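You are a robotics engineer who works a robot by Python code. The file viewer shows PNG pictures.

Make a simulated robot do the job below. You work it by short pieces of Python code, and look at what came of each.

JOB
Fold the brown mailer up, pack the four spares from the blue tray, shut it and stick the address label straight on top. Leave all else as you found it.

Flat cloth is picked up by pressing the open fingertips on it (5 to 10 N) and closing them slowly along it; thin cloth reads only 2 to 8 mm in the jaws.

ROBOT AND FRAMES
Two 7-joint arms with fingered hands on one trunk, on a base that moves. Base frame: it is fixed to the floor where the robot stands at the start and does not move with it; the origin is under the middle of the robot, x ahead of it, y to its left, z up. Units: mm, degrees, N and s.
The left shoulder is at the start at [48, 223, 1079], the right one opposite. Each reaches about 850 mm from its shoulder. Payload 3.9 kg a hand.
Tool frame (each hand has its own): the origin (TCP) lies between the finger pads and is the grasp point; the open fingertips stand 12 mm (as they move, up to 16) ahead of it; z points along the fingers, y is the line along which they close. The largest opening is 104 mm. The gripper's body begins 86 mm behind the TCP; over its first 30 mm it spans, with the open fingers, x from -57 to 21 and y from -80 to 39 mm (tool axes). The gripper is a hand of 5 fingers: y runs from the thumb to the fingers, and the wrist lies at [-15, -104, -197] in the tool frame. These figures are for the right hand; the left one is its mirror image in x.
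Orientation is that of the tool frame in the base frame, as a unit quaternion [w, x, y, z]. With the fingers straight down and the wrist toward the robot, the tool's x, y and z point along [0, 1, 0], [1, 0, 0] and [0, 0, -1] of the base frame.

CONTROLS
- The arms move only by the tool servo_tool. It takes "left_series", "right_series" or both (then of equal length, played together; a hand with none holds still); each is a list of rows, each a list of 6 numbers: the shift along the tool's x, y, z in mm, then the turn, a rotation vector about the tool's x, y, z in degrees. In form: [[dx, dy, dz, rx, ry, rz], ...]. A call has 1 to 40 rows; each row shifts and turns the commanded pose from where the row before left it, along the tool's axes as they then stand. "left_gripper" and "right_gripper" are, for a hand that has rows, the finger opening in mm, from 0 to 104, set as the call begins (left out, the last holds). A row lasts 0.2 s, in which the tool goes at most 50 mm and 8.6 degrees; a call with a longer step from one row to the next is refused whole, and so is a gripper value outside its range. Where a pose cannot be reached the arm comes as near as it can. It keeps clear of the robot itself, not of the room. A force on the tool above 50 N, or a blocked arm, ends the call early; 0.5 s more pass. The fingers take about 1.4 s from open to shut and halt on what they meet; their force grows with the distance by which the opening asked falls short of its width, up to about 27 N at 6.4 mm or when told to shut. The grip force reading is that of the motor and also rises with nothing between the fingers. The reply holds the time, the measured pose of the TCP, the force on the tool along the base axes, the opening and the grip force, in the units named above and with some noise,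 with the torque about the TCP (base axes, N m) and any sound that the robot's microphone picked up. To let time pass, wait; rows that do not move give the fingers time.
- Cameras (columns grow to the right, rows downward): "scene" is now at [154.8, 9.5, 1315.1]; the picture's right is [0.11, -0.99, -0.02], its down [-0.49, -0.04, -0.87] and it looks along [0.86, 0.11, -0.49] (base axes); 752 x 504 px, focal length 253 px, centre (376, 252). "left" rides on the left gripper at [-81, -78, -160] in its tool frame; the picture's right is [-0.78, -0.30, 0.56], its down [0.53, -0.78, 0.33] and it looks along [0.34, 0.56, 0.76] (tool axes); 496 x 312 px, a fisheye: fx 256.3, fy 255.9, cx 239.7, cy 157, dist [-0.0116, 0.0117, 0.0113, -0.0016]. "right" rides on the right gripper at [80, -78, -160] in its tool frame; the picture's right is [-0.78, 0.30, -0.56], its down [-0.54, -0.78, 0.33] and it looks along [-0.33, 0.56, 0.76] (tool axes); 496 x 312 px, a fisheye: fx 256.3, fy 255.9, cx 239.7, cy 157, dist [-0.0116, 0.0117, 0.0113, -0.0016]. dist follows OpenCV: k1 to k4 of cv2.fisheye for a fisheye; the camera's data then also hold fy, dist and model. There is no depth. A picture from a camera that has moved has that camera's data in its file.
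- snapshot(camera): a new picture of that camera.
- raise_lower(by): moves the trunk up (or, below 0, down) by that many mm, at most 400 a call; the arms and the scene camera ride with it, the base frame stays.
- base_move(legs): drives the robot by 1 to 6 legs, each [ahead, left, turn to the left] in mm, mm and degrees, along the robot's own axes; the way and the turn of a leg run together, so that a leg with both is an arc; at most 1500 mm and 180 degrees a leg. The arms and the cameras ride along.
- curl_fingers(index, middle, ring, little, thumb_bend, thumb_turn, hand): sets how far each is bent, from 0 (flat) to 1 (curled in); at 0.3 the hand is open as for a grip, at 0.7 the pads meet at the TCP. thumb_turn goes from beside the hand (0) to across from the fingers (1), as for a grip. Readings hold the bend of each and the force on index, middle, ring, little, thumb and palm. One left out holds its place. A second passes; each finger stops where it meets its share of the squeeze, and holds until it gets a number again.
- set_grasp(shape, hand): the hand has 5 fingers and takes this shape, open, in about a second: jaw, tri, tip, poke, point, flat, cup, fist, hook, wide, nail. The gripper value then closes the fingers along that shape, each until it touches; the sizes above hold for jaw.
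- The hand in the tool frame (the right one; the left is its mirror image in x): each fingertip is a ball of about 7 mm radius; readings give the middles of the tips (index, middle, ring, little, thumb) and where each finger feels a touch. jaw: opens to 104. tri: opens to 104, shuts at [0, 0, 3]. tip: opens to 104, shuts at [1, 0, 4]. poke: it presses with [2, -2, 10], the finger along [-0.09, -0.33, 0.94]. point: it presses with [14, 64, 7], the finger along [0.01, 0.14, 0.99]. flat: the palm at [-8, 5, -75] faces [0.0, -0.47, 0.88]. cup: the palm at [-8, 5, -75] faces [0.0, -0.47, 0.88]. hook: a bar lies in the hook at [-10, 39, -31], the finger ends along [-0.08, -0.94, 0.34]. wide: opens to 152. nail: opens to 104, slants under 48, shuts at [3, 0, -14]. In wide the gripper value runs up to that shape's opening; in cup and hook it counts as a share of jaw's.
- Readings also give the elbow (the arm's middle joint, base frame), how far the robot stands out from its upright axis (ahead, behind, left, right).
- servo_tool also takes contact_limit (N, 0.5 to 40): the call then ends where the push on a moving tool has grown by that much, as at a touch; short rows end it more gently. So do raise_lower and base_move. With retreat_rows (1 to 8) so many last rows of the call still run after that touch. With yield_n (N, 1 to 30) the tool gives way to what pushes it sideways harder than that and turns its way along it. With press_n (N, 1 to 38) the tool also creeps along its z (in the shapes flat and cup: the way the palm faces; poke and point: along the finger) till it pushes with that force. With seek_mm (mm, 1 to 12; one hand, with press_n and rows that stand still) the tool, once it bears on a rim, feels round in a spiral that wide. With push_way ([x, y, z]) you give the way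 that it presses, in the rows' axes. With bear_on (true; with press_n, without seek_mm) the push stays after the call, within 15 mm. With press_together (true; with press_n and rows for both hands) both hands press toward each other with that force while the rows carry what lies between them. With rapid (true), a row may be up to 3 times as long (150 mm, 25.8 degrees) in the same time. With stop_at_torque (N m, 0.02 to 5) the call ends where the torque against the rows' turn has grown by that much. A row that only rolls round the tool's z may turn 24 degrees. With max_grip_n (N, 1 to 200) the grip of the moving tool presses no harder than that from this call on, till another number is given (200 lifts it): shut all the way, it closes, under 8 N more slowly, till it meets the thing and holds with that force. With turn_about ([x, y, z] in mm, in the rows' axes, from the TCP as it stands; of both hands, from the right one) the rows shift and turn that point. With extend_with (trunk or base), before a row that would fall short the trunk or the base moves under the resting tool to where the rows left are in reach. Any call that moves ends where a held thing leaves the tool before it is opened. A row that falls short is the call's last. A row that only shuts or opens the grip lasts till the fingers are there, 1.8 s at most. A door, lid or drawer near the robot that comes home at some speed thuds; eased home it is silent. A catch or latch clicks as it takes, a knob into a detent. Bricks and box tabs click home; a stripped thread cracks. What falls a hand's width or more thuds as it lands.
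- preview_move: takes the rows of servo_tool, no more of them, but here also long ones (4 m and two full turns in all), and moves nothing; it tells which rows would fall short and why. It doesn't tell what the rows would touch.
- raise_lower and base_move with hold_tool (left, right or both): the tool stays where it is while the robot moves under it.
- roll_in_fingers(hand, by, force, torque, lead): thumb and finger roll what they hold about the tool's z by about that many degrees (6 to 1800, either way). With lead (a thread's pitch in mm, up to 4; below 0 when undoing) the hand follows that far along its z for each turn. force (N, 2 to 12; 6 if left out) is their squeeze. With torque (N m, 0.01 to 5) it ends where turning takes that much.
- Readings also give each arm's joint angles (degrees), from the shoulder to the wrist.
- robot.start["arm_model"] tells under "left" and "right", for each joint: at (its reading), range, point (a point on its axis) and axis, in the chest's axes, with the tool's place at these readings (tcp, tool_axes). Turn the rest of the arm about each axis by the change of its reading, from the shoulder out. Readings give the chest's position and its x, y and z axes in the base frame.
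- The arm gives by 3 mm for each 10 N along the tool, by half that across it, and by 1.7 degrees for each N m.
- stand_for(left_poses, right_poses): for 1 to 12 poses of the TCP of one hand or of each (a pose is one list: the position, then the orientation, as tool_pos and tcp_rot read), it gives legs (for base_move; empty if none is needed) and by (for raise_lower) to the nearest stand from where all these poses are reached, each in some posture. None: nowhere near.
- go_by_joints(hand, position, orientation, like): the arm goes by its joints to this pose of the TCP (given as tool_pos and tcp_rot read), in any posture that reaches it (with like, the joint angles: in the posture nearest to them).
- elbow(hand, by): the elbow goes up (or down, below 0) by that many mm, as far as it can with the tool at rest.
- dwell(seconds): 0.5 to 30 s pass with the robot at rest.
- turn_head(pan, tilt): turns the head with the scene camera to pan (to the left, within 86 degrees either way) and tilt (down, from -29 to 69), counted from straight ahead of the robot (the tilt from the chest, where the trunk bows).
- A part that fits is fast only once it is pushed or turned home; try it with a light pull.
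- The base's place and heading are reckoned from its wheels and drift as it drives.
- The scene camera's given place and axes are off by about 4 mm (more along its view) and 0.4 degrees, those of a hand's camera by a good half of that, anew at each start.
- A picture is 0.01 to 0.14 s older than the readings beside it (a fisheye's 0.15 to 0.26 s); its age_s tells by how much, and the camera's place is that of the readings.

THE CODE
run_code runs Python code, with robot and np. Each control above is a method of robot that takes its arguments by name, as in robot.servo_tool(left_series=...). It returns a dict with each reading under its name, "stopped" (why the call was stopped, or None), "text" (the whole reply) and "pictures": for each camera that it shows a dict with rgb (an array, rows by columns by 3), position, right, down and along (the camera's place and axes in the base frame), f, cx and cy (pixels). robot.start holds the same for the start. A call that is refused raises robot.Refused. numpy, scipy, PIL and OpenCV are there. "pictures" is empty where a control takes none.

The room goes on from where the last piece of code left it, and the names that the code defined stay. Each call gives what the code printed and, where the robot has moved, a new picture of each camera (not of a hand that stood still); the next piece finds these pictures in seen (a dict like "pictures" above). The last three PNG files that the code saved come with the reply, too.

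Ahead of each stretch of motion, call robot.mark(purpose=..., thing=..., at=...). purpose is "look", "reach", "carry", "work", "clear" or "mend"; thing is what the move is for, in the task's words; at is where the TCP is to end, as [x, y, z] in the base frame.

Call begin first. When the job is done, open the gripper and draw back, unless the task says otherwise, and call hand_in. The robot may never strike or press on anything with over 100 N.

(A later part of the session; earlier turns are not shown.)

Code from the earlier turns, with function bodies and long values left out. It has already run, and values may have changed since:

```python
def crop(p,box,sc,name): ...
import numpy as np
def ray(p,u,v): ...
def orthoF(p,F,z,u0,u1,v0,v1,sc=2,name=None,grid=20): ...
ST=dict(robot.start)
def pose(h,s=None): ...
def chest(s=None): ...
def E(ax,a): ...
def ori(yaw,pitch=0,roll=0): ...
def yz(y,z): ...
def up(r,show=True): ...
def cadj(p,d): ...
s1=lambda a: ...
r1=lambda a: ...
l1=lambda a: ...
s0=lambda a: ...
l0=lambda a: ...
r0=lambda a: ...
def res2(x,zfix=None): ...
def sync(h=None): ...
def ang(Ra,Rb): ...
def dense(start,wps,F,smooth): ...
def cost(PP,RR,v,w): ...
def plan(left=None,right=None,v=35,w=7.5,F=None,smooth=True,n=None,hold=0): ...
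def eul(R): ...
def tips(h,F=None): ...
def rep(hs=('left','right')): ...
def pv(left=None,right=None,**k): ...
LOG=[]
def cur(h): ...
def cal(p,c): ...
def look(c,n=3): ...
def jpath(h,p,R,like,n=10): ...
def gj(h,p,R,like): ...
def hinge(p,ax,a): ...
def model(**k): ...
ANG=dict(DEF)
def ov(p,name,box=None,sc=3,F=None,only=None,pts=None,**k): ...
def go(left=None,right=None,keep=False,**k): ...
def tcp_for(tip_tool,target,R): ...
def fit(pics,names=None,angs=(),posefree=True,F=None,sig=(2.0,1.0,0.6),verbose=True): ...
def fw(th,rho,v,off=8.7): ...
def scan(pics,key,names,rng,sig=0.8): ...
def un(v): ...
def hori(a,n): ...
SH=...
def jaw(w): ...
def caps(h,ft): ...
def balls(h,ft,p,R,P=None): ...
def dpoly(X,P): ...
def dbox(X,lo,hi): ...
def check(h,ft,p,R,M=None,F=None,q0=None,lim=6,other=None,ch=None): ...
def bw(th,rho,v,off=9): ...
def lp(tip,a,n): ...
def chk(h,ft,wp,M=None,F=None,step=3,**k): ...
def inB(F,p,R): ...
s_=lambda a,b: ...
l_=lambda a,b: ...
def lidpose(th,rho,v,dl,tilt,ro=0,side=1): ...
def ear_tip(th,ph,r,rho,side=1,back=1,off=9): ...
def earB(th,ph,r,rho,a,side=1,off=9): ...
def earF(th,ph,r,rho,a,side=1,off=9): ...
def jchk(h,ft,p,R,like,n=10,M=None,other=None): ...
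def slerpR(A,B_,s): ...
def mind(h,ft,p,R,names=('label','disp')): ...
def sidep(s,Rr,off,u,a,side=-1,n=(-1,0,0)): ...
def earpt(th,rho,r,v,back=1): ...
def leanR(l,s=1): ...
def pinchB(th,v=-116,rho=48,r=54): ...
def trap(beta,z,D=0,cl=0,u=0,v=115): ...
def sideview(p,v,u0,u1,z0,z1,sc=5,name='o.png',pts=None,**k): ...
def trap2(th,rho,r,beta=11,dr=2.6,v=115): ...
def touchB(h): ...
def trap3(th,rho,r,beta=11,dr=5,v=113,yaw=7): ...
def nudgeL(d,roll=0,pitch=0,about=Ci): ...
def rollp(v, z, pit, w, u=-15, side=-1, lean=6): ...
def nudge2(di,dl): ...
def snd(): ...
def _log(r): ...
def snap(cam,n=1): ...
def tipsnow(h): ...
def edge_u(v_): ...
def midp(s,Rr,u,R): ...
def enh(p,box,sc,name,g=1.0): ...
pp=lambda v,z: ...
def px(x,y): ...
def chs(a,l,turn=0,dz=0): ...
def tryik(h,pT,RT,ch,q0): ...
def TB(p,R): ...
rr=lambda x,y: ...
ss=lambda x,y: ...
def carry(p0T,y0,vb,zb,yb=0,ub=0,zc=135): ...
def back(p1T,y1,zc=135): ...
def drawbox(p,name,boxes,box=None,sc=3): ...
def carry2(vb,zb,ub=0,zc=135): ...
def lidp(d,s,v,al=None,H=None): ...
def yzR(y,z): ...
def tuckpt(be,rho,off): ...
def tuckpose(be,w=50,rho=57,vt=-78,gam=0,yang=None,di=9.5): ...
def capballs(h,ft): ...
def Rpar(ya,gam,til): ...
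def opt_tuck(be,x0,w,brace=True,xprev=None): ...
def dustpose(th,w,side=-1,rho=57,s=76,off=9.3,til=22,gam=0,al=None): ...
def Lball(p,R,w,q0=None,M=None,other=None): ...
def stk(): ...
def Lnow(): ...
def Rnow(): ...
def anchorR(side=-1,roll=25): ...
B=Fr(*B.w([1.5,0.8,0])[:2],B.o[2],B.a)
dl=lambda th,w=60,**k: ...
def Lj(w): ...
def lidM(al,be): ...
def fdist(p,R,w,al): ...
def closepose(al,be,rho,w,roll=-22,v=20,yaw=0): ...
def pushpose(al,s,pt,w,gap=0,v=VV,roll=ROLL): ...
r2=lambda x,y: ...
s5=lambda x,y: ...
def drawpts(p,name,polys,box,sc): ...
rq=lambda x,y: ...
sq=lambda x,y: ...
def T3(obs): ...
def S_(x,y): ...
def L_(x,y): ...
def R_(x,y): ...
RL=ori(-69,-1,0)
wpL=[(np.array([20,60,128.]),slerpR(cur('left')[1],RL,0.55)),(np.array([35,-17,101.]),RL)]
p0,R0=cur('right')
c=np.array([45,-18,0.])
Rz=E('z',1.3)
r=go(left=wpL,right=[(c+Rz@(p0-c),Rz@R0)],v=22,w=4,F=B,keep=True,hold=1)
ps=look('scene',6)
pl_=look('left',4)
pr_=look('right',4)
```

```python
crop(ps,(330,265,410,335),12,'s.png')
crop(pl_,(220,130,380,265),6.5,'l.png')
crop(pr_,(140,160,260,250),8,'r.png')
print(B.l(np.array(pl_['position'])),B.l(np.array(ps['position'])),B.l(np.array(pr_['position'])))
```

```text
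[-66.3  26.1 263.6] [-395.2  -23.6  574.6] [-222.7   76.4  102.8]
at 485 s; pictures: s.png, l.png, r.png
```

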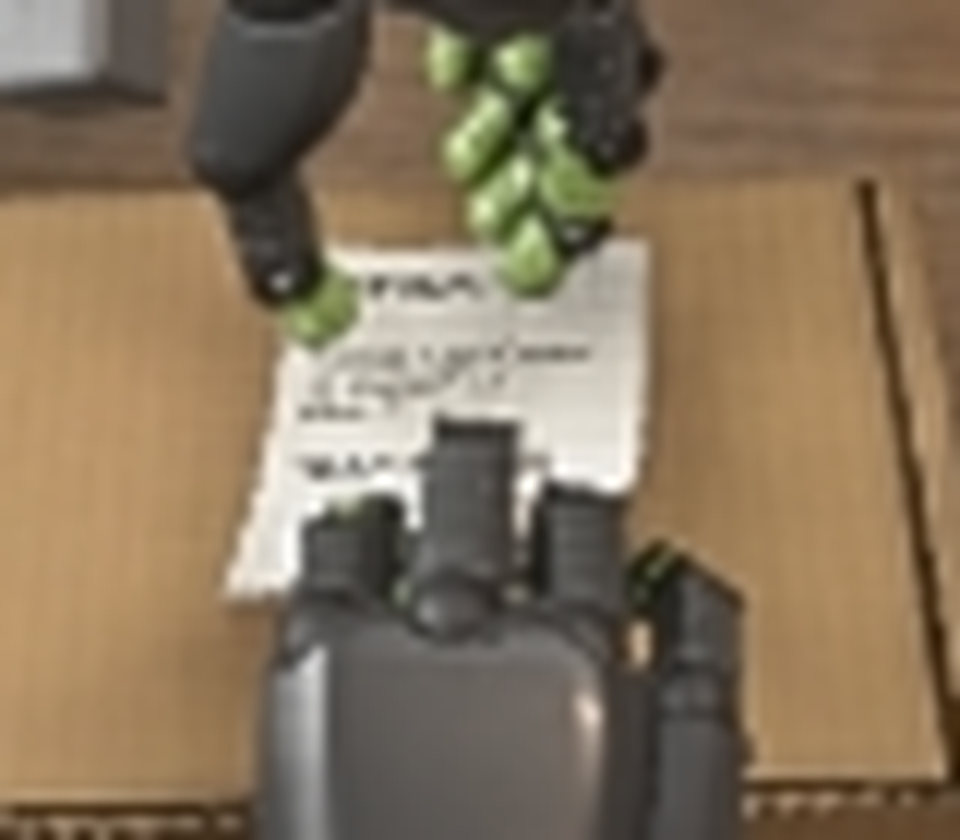

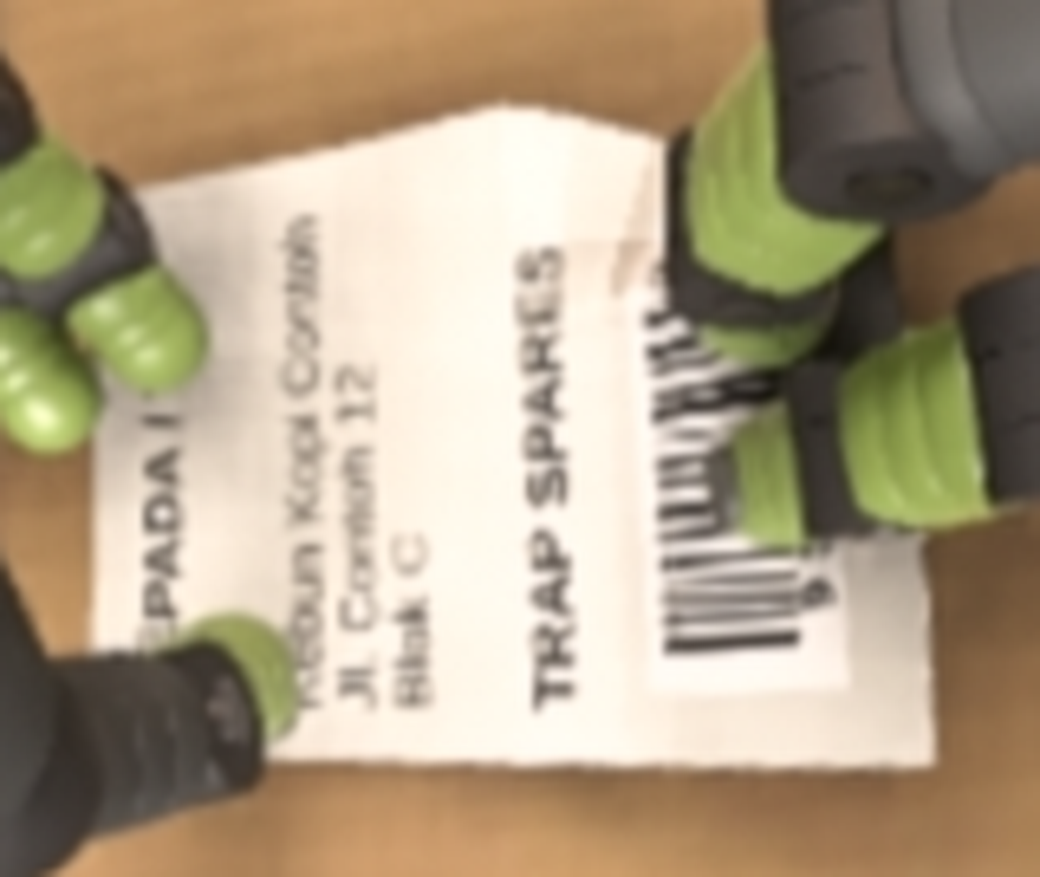

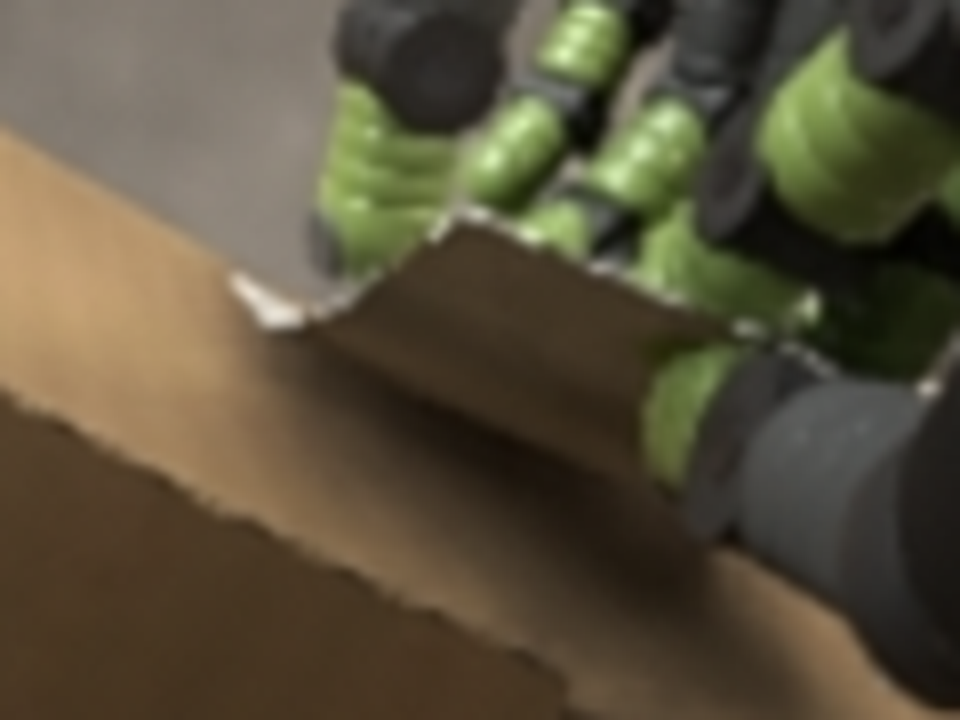

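```python
p0,R0=cur('right');c=np.array([15,-19,0.]);Rz=E('z',3.6)
p1=c+Rz@(p0-c);print(p0,p1)
robot.mark(purpose="work",thing="address label",at=B.w(p1).tolist())
r=go(right=[(p1,Rz@R0)],v=2.5,w=2,F=B,keep=True,hold=0)
ps=look('scene',6); pl_=look('left',4)
orthoF(ps,B,78,-100,100,-150,150,3.6,'s.png',grid=20)
orthoF(pl_,B,78,-90,90,-125,65,5.5,'o.png',grid=10);
```

```text
[-47.9 -11.  104.5] [-48.3 -14.9 104.5]
t 485.9 stopped: None
  ! right_touch: [[5.7, -0.1, 3.9], [-12.1, 2.2, 4.2], [-23.1, -5.1, -2.2], -, [1.2, 0.2, 2.1]]
right tcp [-47.1 -13.9 104.6] ypr [ 1.7 64.8  0.9] err [1.2 1.  0.1] 0.8 F [0.3 2.  3.2] w 0.0 ff [7.7, 5.6, 1.2, 0.0, 11.4, 0.0]
   idx [-41.6  -6.3 106.8] mid [-40.3 -25.8 109.4] thumb [-48.4 -13.4  99.6] q [ 28  18 -79 111 -71 -77  86]
at 486 s; pictures: scene, right, s.png, o.png
```

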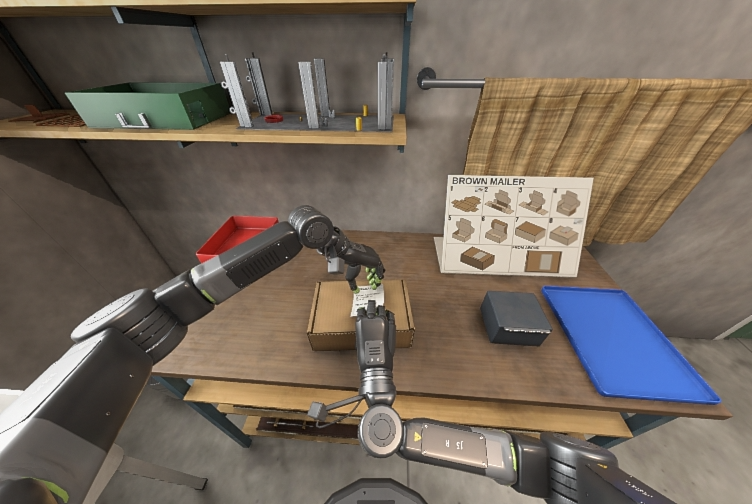

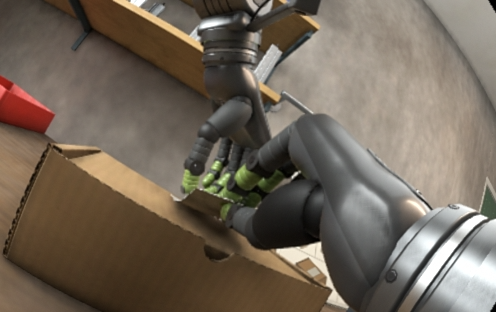

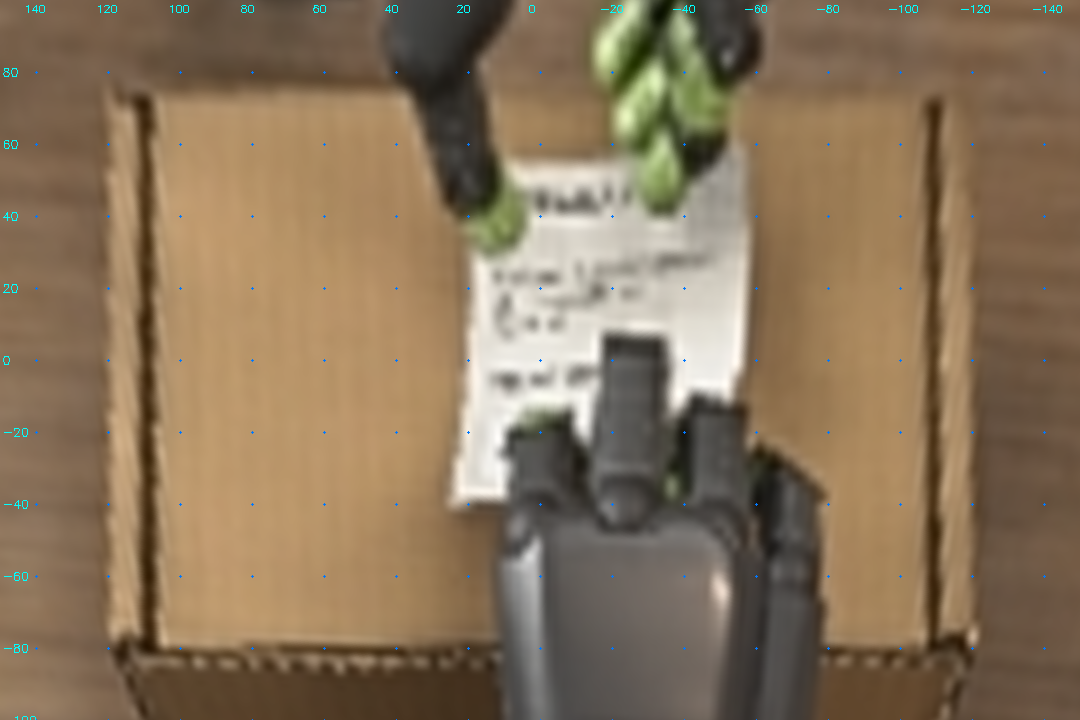

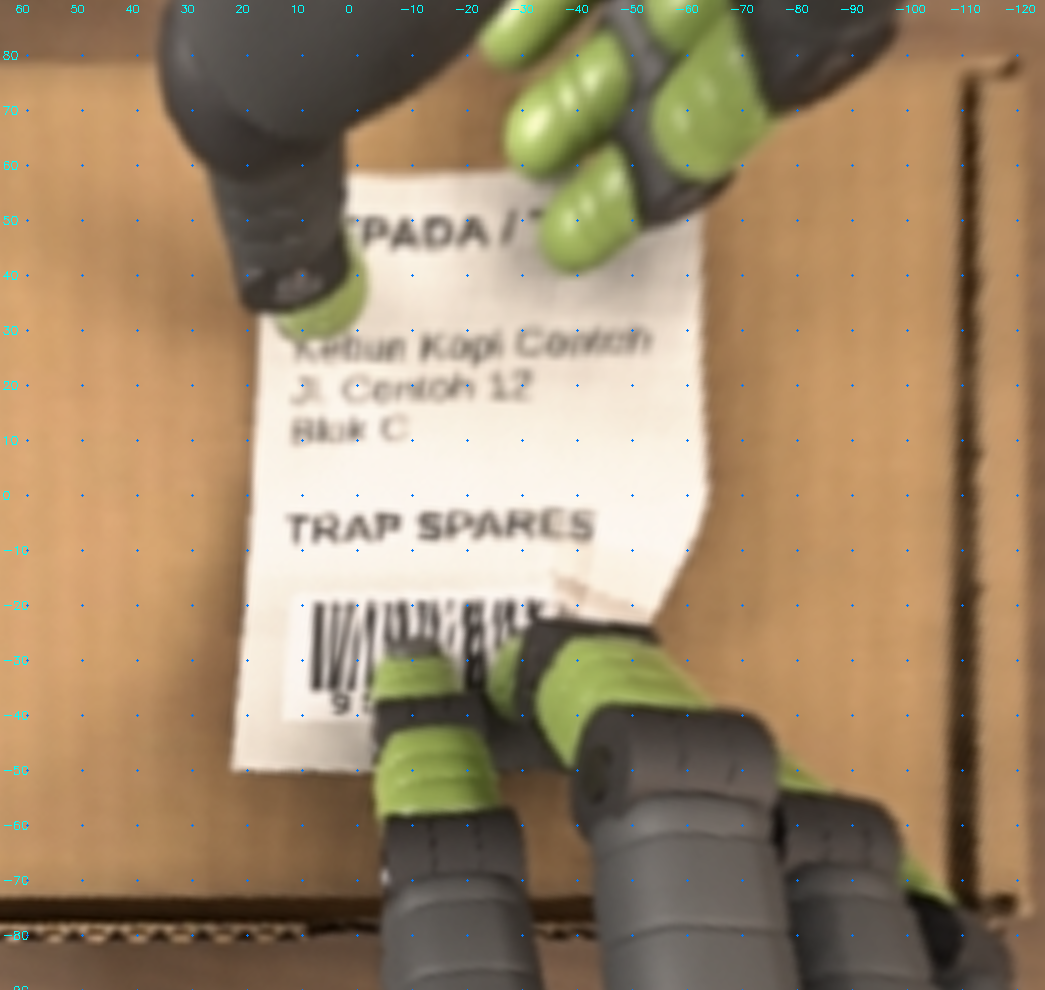

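```python
pL,RL=cur('left')
robot.mark(purpose="work",thing="address label",at=B.w(np.array([35,-17,88.])).tolist())
r=go(left=[(pL+[1.5,-1,-6],RL)],v=6,F=B,hold=6,press_n=8,bear_on=True,keep=True)
print(r['stopped'],snd(),touchB('left'))
ps=look('scene',6); pl_=look('left',4)
orthoF(ps,B,78,-100,100,-150,150,3.6,'s.png',grid=20)
orthoF(pl_,B,78,-90,90,-125,65,5.5,'o.png',grid=10);
```

```text
t 487.8 stopped: None
  ! left_mean force: [-0.72, -0.12, 7.98]
  ! left_touch: [[-5.2, 24.1, 10.7], [10.0, 18.5, 10.7], -, -, -]
  ! right_mean force: [0.01, 1.74, 2.82]
  ! right_touch: [[5.0, 1.2, 4.0], [-11.8, 1.0, 4.3], [-23.5, -6.6, -2.2], -, [-0.3, -0.1, 2.8]]
left tcp [ 34.2 -14.8  91. ] ypr [-68.9  -0.5  -0.6] err [-2.3  3.2 -4. ] 0.7 F [-1.2  1.   9.5] w 28.3 ff [2.9, 6.5, 0.0, 0.0, 0.0, 0.0]
   idx [ 36.4 -37.5  86.9] mid [ 51.6 -30.2  85.9] thumb [25.6  6.6 88.1] q [ 69  26 -66  85  77 -65 -15]
None [] [[37.9, -39.1, 80.1], [50.0, -28.4, 80.0], None, None, None]
at 488 s; pictures: scene, left, s.png, o.png
```

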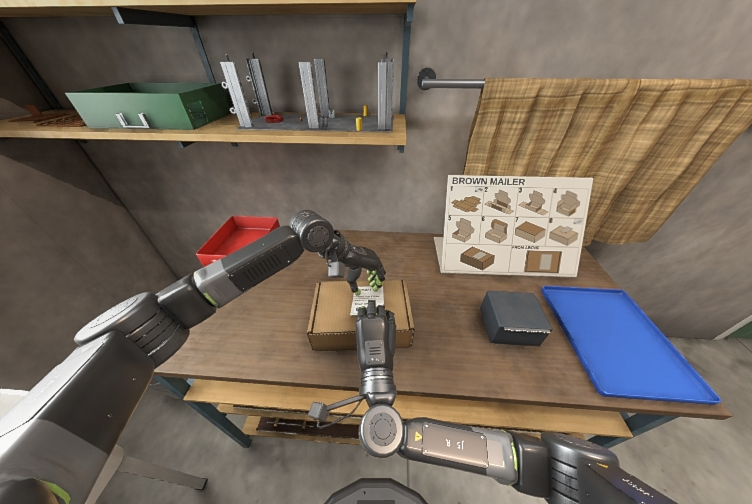

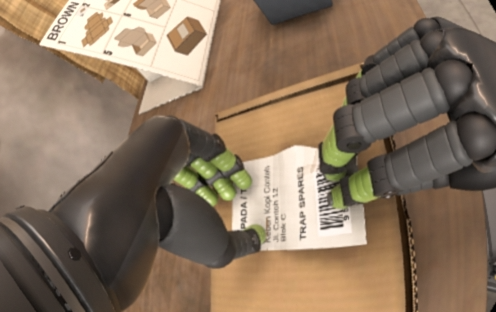

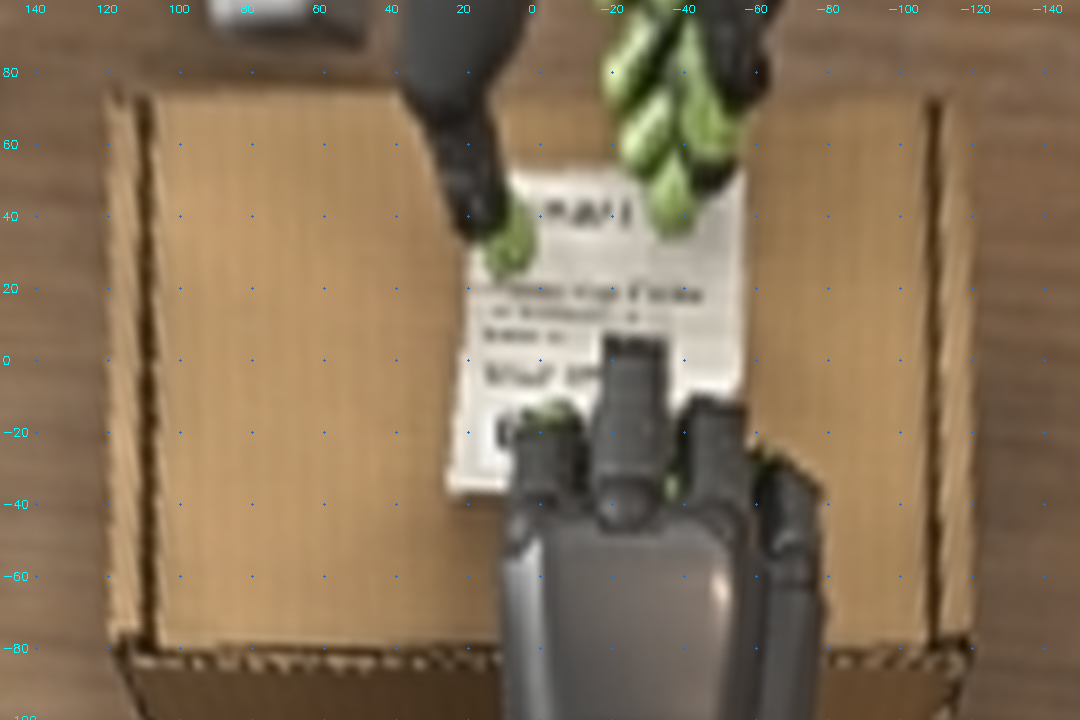

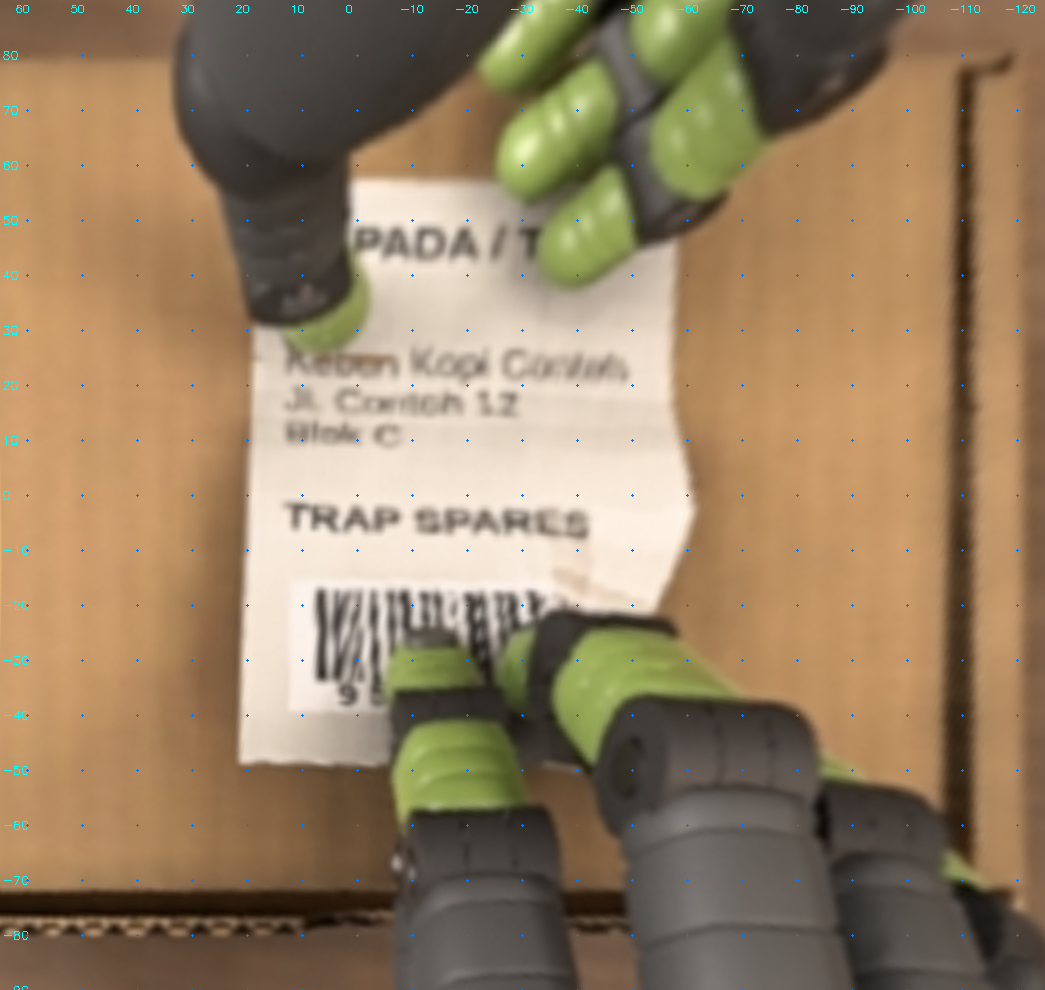

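```python
p0,R0=cur('right')
wpR=[(p0+[-3,0,3],R0),(p0+[-22,0,6],R0),(np.array([-105,-8,104.]),ori(1,45,0))]
chk('right',jaw(14),wpR,step=1,lim=10,other=Lnow())
FL=np.array(SH['flat']);RW=ori(0,26,0)
off=FL@RW.T;print(np.round(off,1))
for um in (82,20,-56):
    p=np.array([um,3.5,85.5])-off[1]*[1,0,1]
    check('right',SH['flat'],p,RW,model(**ANG),B,lim=5)
```

```text
   [-73 -15 110] q [ 21  17 -74 116 -73 -73  80]  ['t3/f 9']
   [-86 -14 110] q [ 15  15 -68 120 -69 -71  71]  []
   [-97 -11 108] q [ 11  11 -65 123 -64 -71  62]  []
   [-105   -8  104] q [  8   8 -62 125 -59 -73  54]  []
[[ 75.2  11.9  64.2]
 [ 86.8 -10.1  64.5]
 [ 76.6 -33.2  63.8]
 [ 51.6 -55.1  66.8]
 [ 29.4  39.4  66.8]]
   [-5  4 21] q [ 32   8 -63 103 -25 -79  63]  ['wrist/f -1', 'r3/b -0', 't1/lid -2', 't1/tuck 1']
   [-67   4  21] q [ 23   8 -64 113 -33 -84  61]  ['t1/f 2', 'r3/lid 0', 't2/tuck 2']
   [-143    4   21] q [ 11   8 -67 122 -45 -86  57]  ['i3/f 3', 'r3/lid 0', 'i3/tuck 1']
at 488 s; pictures: none, as the robot has not moved
```

```python
robot.mark(purpose="clear",thing="address label",at=B.w(wpR[-1][0]).tolist())
r=go(right=[(p0+[0,0,2.5],R0)],v=1.3,F=B,keep=True,rg=16,quiet=True)
print(r['stopped'],ST['right_gripper_width'],ST['right_finger forces'])
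r=go(right=[(p0+[-22,0,6],R0),(np.array([-105,-8,106.]),ori(1,45,0))],v=12,w=4,F=B,keep=True,rg=16)
print(r['stopped'],snd(),touchB('left'))
ps=look('scene',6); pl_=look('left',4);pr_=look('right',4)
orthoF(ps,B,78,-100,100,-150,150,3.6,'s.png',grid=20)
orthoF(pl_,B,78,-90,90,-125,65,5.5,'o.png',grid=10);
```

```text
None 18.5 [0.0, 0.0, 0.0, 0.1, 0.6, 0.0]
t 492.2 stopped: None
  ! left_touch: [-, [14.9, 19.7, 11.7], -, -, -]
  ! right_touch: [-, -, -, -, [0.2, -9.5, 1.5]]
right tcp [-103.2   -7.9  106. ] ypr [ 0.9 45.4  0.2] err [1.8 0.1 0. ] 0.5 F [ 0.6 -0.2  0.1] w 15.7 ff [0.0, 0.1, 0.0, 0.0, 0.5, 0.0]
   idx [-90.3  -2.1 113.4] mid [-89.5 -19.2 113.6] thumb [-112.7   -8.    91.3] q [ 24  14 -75 126 -53 -88  64]
None [] [None, [54.0, -28.0, 78.5], None, None, None]
at 492 s; pictures: scene, right, s.png, o.png
```

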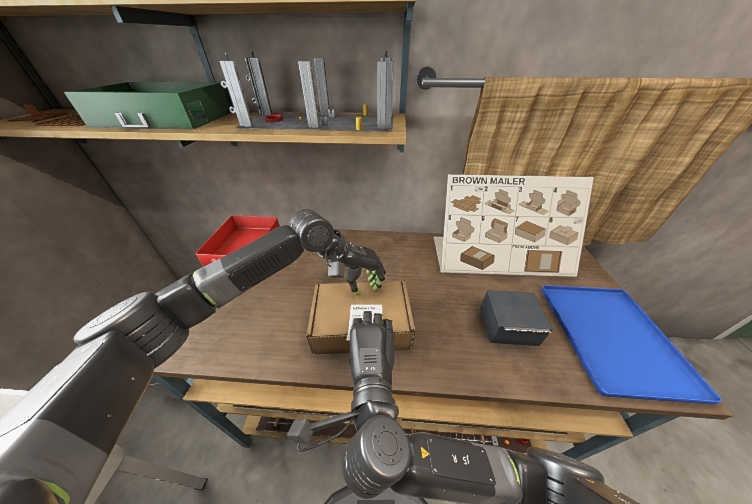

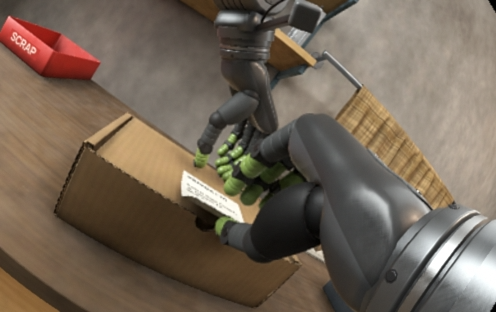

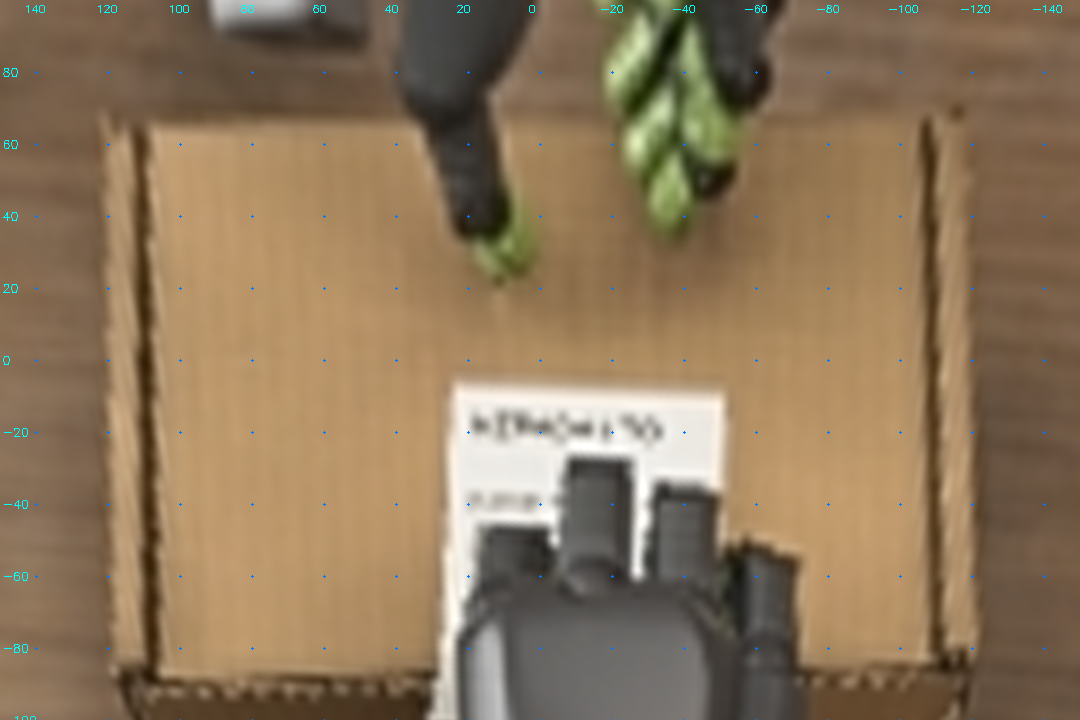

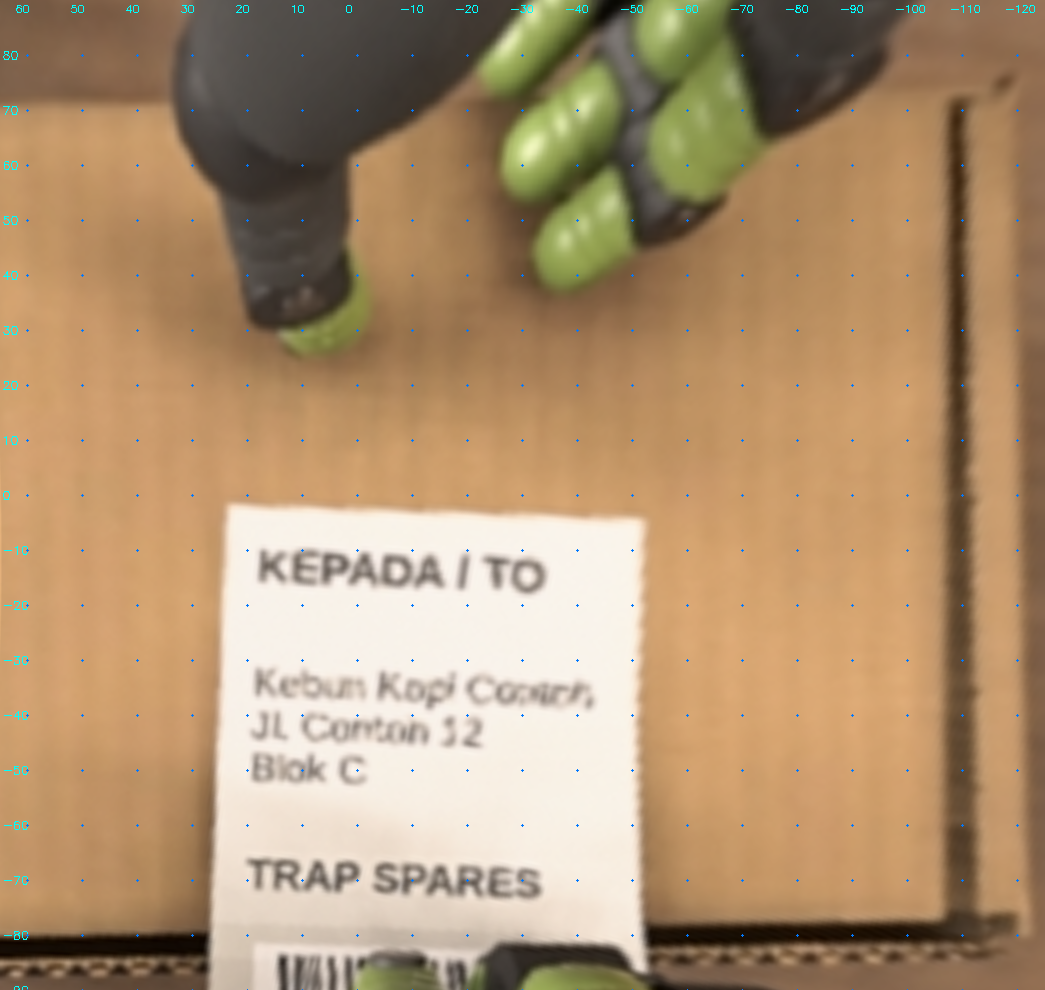

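```python
crop(pr_,(165,150,275,260),9,'r.png')
crop(pl_,(280,100,496,280),5,'l.png')
print(LOG[-1]['text']);print('-----');print(LOG[-2]['text'])
```

```text
time_s: 492.2
left_tool_pos: [725.4, 44.9, 912.8]
left_tcp_rot: [-0.004, 0.956, 0.292, -0.006]
left_wrist_force: [-1.2, -0.5, 7.7]
left_still pressing with: 8
left_torque: [-0.07, -0.18, -0.01]
left_gripper_width: 28.9
left_finger_force: 0.0
left_shape: jaw
left_bend: [0.59, 0.58, 0.58, 0.58, 0.59, 1.0]
left_finger forces: [0.0, 7.6, 0.1, 0.1, 0.1, 0.1]
left_fingertips: [[-6.2, 21.8, 4.1], [11.5, 21.6, 4.0], [27.0, 22.5, 0.2], [42.2, 25.0, -11.8], [-0.3, -23.0, 3.1]]
left_touch: [-, [14.9, 19.7, 11.7], -, -, -]
left_joint angles: [68.8, 25.8, -66.1, 85.2, 77.3, -65.4, -15.2]
left_elbow: [450.1, 323.8, 1064.7]
right_tool_pos: [590.8, 21.5, 928.2]
right_tcp_rot: [0.237, 0.57, 0.725, 0.305]
right_wrist_force: [0.6, -0.1, 0.1]
right_torque: [-0.02, -0.04, 0.04]
right_gripper_width: 15.7
right_finger_force: 0.2
right_shape: jaw
right_bend: [0.63, 0.64, 0.64, 0.64, 0.63, 1.0]
right_finger forces: [0.0, 0.1, 0.0, 0.0, 0.5, 0.0]
right_fingertips: [[5.6, 14.4, 4.1], [-11.5, 14.9, 4.3], [-28.5, 14.7, -0.6], [-42.9, 17.8, -12.6], [0.0, -17.1, 3.6]]
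right_touch: [-, -, -, -, [0.2, -9.5, 1.5]]
right_joint angles: [24.4, 13.7, -75.3, 125.6, -52.7, -87.9, 64.3]
right_elbow: [415.9, -324.3, 880.1]
right joints allow a turn about the tool's z of: [50.0, -260.0]
trunk travel left (down, up): [-292.0, 99.0]
robot x, y, heading: [220.9, -76.4, 10.9]
stands out: [591.0, 373.0, 427.0, 352.0]
chest position: [199.0, -78.0, 1176.6]
chest axes: [[0.9815, 0.1877, -0.0376], [-0.1879, 0.9822, -0.0003], [0.0369, 0.0074, 0.9993]]
head pan, tilt: [0.1, 38.0]
-----
time_s: 489.5
left_tool_pos: [725.6, 45.2, 912.8]
left_tcp_rot: [-0.004, 0.956, 0.292, -0.007]
left_wrist_force: [-1.0, 0.1, 7.9]
left_still pressing with: 8
left_torque: [-0.07, -0.12, 0.02]
left_gripper_width: 27.9
left_finger_force: 0.0
left_shape: jaw
left_bend: [0.59, 0.59, 0.58, 0.58, 0.6, 1.0]
left_finger forces: [0.8, 7.0, 0.0, 0.0, 0.0, 0.0]
left_fingertips: [[-7.7, 21.7, 4.3], [11.5, 21.6, 4.0], [27.0, 22.5, 0.2], [42.2, 25.0, -11.8], [-0.3, -23.0, 3.1]]
left_touch: [[-7.0, 23.3, 12.5], [10.8, 20.2, 12.3], -, -, -]
left_joint angles: [68.7, 25.8, -66.1, 85.0, 77.3, -65.3, -15.2]
left_elbow: [448.3, 326.1, 1064.1]
right_tool_pos: [646.4, 26.0, 927.1]
right_tcp_rot: [0.322, 0.52, 0.665, 0.428]
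right_wrist_force: [0.7, -0.9, 0.5]
right_torque: [-0.04, -0.01, -0.02]
right_gripper_width: 18.5
right_finger_force: 0.1
right_shape: jaw
right_bend: [0.63, 0.64, 0.64, 0.64, 0.61, 1.0]
right_finger forces: [0.0, 0.0, 0.0, 0.1, 0.6, 0.0]
right_fingertips: [[5.6, 14.4, 4.1], [-11.5, 14.9, 4.3], [-28.5, 14.7, -0.6], [-42.9, 17.8, -12.6], [-1.0, -20.2, 3.5]]
right_touch: [-, -, -, -, [-1.3, -13.2, 0.9]]
right_joint angles: [28.6, 18.3, -78.4, 111.0, -70.5, -76.8, 85.9]
right_elbow: [437.9, -345.7, 893.8]
right joints allow a turn about the tool's z of: [60.0, -210.0]
trunk travel left (down, up): [-292.0, 99.0]
robot x, y, heading: [220.9, -76.4, 10.9]
stands out: [591.0, 372.0, 427.0, 369.0]
chest position: [199.9, -78.6, 1178.6]
chest axes: [[0.9815, 0.1878, -0.0371], [-0.1879, 0.9822, -0.0003], [0.0364, 0.0073, 0.9993]]
head pan, tilt: [0.1, 38.0]
at 492 s; pictures: r.png, l.png
```

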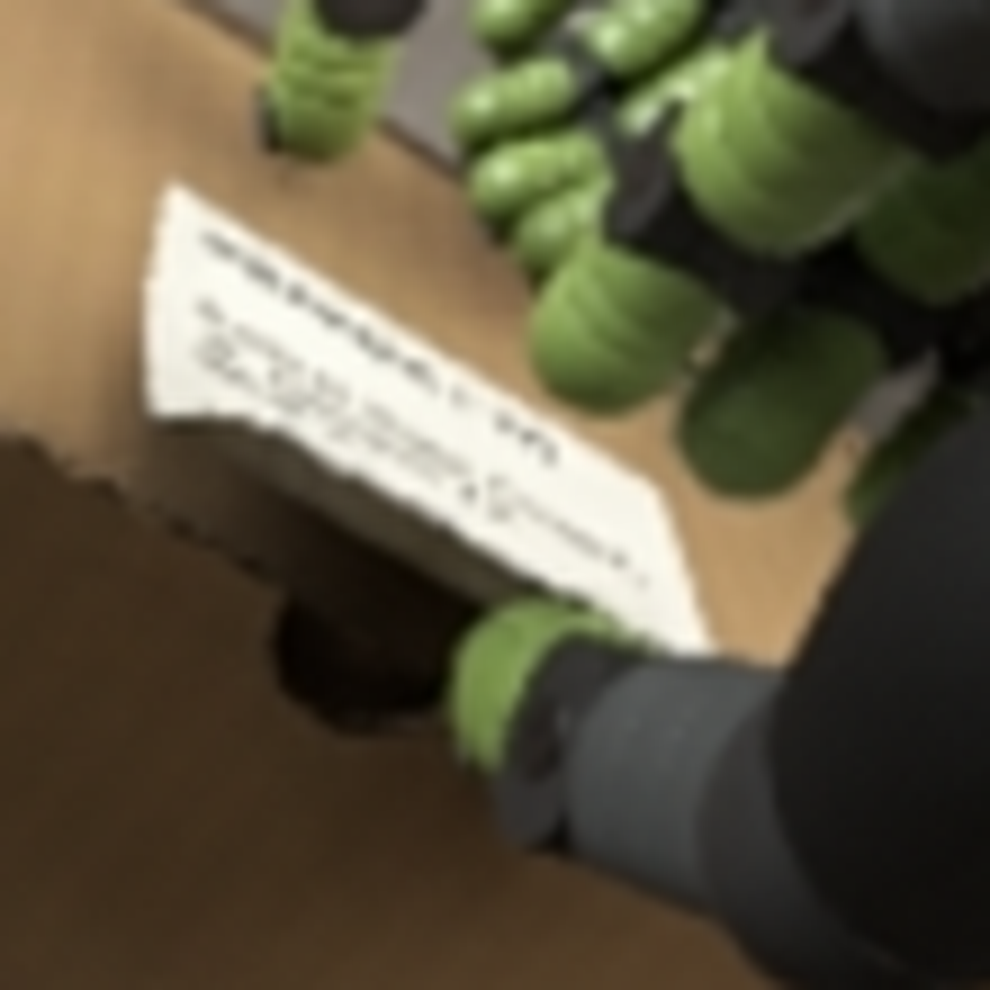

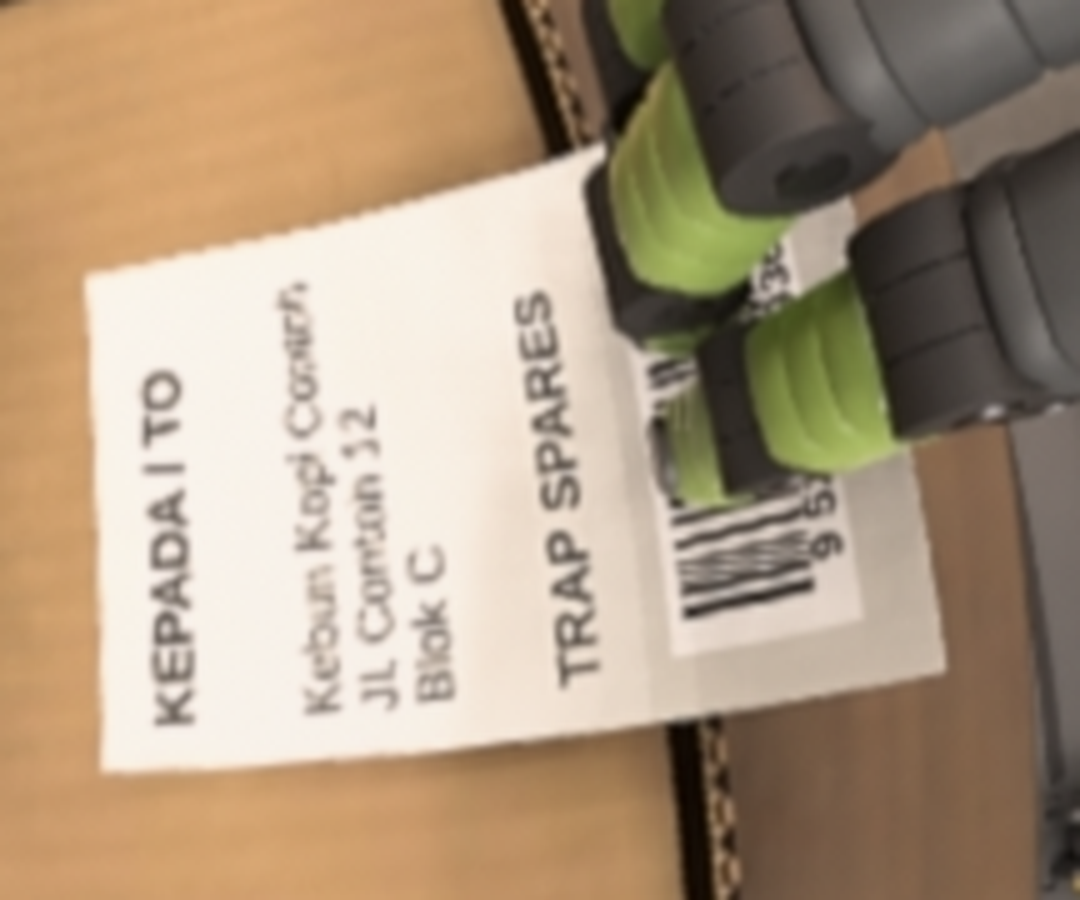

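```python
Bold=B
o=B.w(np.array([-6.9,0,0.]));B=type(B)(o[0],o[1],o[2],B.a+1.15)
orthoF(ps,B,78,-100,100,-150,150,3.6,'s.png',grid=20)
orthoF(pl_,B,78,-100,90,-125,65,5.2,'o.png',grid=10);
pR,RR_=pose('right');bond_t=np.array([0.2,-9.5,1.5]);print('bond',B.l(pR+RR_@bond_t),cur('right')[0],cur('left')[0])
RL=ori(-95,1.5,0);pLt=np.array([33,-18,88.5])
print(np.round(Lj(40)@RL.T+pLt,1))
qL,Lb=check('left',Lj(40),pLt,RL,model(**ANG),B)
for pit in (45,30,20,10,0):
    R=ori(2.8,pit,0);p=np.array([-52,-15,87.5])-R@np.array([0,-17.1,3.6])
    print(pit,end='');check('right',jaw(16),p,R,model(**ANG),B,other=Lb,lim=4)
```

```text
bond [-102.1   -5.7   98.2] [-98.2  -6.  106. ] [ 40.8 -15.6  91. ]
[[ 24.7 -44.5  85.6]
 [ 41.6 -46.   85.2]
 [ 57.8 -48.3  89.2]
 [ 72.8 -49.3 103.9]
 [ 35.4   9.8  85.2]]
   [ 33 -18  88] q [ 70  22 -65  74  93 -73 -48]  ['t3/lid -0']
45   [-42 -15 102] q [ 25  15 -66 121 -44 -76  63]  ['t3/lid 4', 'r3/other.l3 6']
30   [-39 -14  99] q [ 29  11 -58 122 -25 -86  51]  ['t3/lid 4', 'r3/other.l3 -2']
20   [-37 -14  97] q [ 32   7 -54 120 -14 -93  47]  ['t3/lid 3', 'r3/other.l3 -7']
10   [-36 -14  94] q [  37    5  -50  116   -3 -101   45]  ['t3/lid 3', 'r3/other.l3 -12']
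0   [-35 -14  91] q [  42    3  -48  110    7 -106   45]  ['m3/lid 2', 'r2/other.l3 -13']
at 492 s; pictures: s.png, o.png
```

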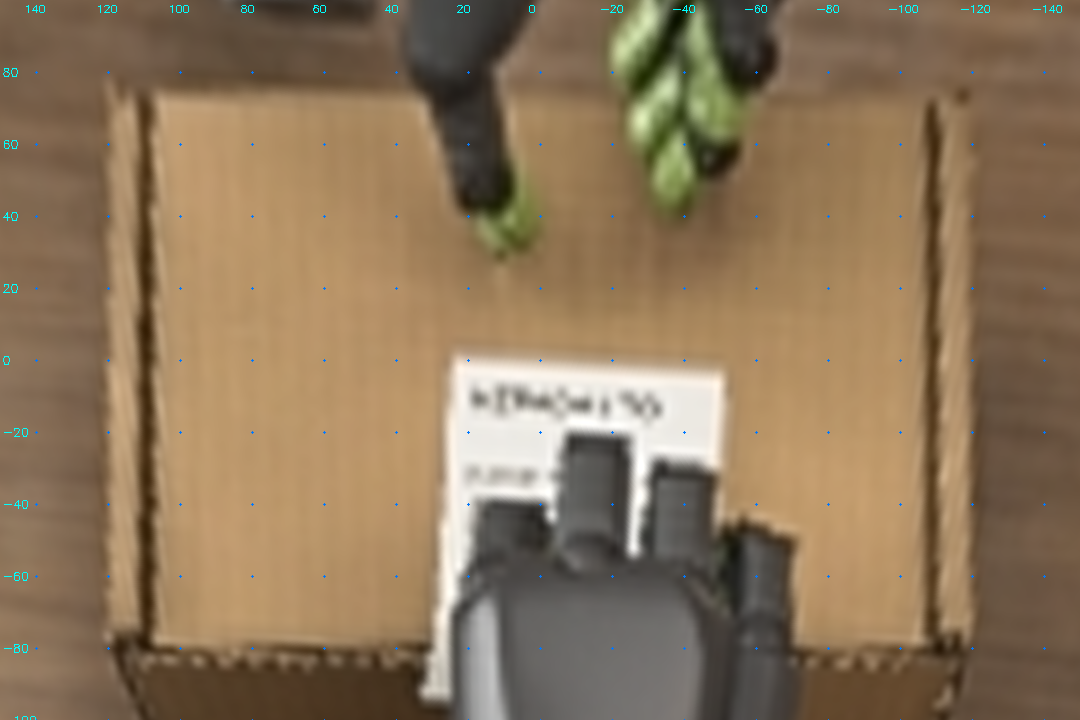

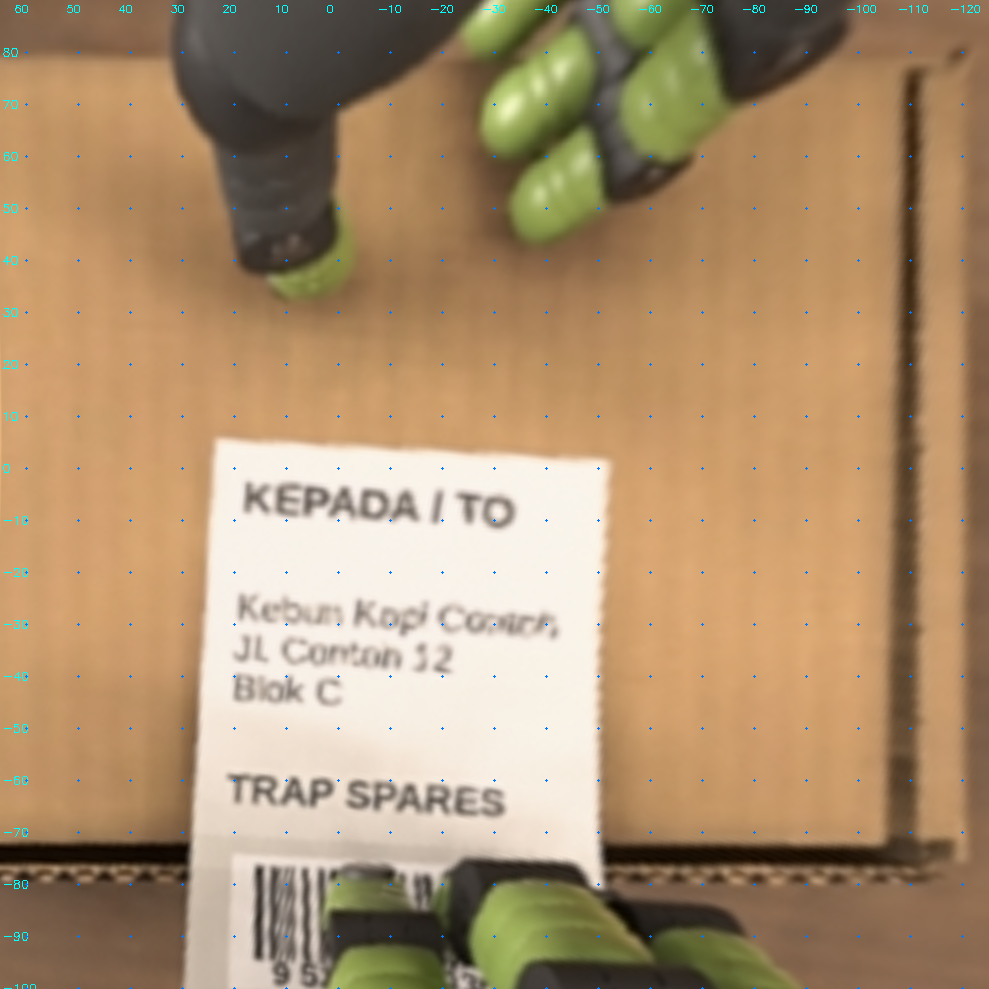

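```python
qL,Lb=check('left',jaw(40),pLt,RL,model(**ANG),B)
for pit in (45,30,20,10,0):
    R=ori(2.8,pit,0);p=np.array([-52,-15,87.5])-R@np.array([0,-17.1,3.6])
    print(pit,end='');_,Rb=check('right',jaw(16),p,R,model(**ANG),B,other=Lb,lim=4)
    d=np.linalg.norm(Rb[1][:,None]-Lb[1][None],axis=2)-Rb[2][:,None]-Lb[2][None];i,j=np.unravel_index(d.argmin(),d.shape);print('      ',Rb[0][i],Lb[0][j],round(d[i,j]))
am=robot.start['arm_model']['right'];print(am if not isinstance(am,dict) else {k:(v if k!='joints' else [j['range'] for j in v]) for k,v in am.items()})
```

```text
[ 33 -18  88] q [ 70  22 -65  74  93 -73 -48]  ['t3/lid -0']
45   [-42 -15 102] q [ 25  15 -66 121 -44 -76  63]  ['t3/lid 4']
       r2 i1 36
30   [-39 -14  99] q [ 29  11 -58 122 -25 -86  51]  ['t3/lid 4']
       r1 palm 21
20   [-37 -14  97] q [ 32   7 -54 120 -14 -93  47]  ['t3/lid 3', 'r1/other.palm 12']
       r1 palm 12
10   [-36 -14  94] q [  37    5  -50  116   -3 -101   45]  ['t3/lid 3', 'r1/other.palm 6']
       r1 palm 6
0   [-35 -14  91] q [  42    3  -48  110    7 -106   45]  ['m3/lid 2', 'palm/other.palm -2']
       palm palm -2
{'at': [12.44, 117.12, 14.68, 130.1, 95.78, -60.28, 49.6], 'range': [[-66.0, 170.0], [-23.0, 147.0], [-147.0, 147.0], [2.0, 144.0], [-164.0, 164.0], [-115.0, 115.0], [-172.0, 172.0]], 'point': [[38.6, -152.6, 0.6], [38.6, -222.1, 0.7], [28.8, -309.5, 44.5], [24.1, -511.2, 155.3], [106.6, -459.3, 171.7], [260.5, -323.2, 180.2], [299.1, -323.3, 141.1]], 'axis': [[-0.0001, -1.0, 0.0009], [-0.9763, -0.0001, -0.2166], [-0.0988, -0.8897, 0.4458], [-0.4339, 0.4417, 0.7853], [0.7487, 0.6616, 0.0415], [0.5424, -0.6473, 0.5355], [0.7022, -0.0006, -0.712]], 'slides': [False, False, False, False, False, False, False], 'tcp': [390.1, -308.4, -1.5], 'tool_axes': [[-0.0003, 1.0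, -0.0012], [0.9912, 0.0005, 0.1323], [0.1323, -0.0011, -0.9912]]}
at 492 s; pictures: none, as the robot has not moved
```

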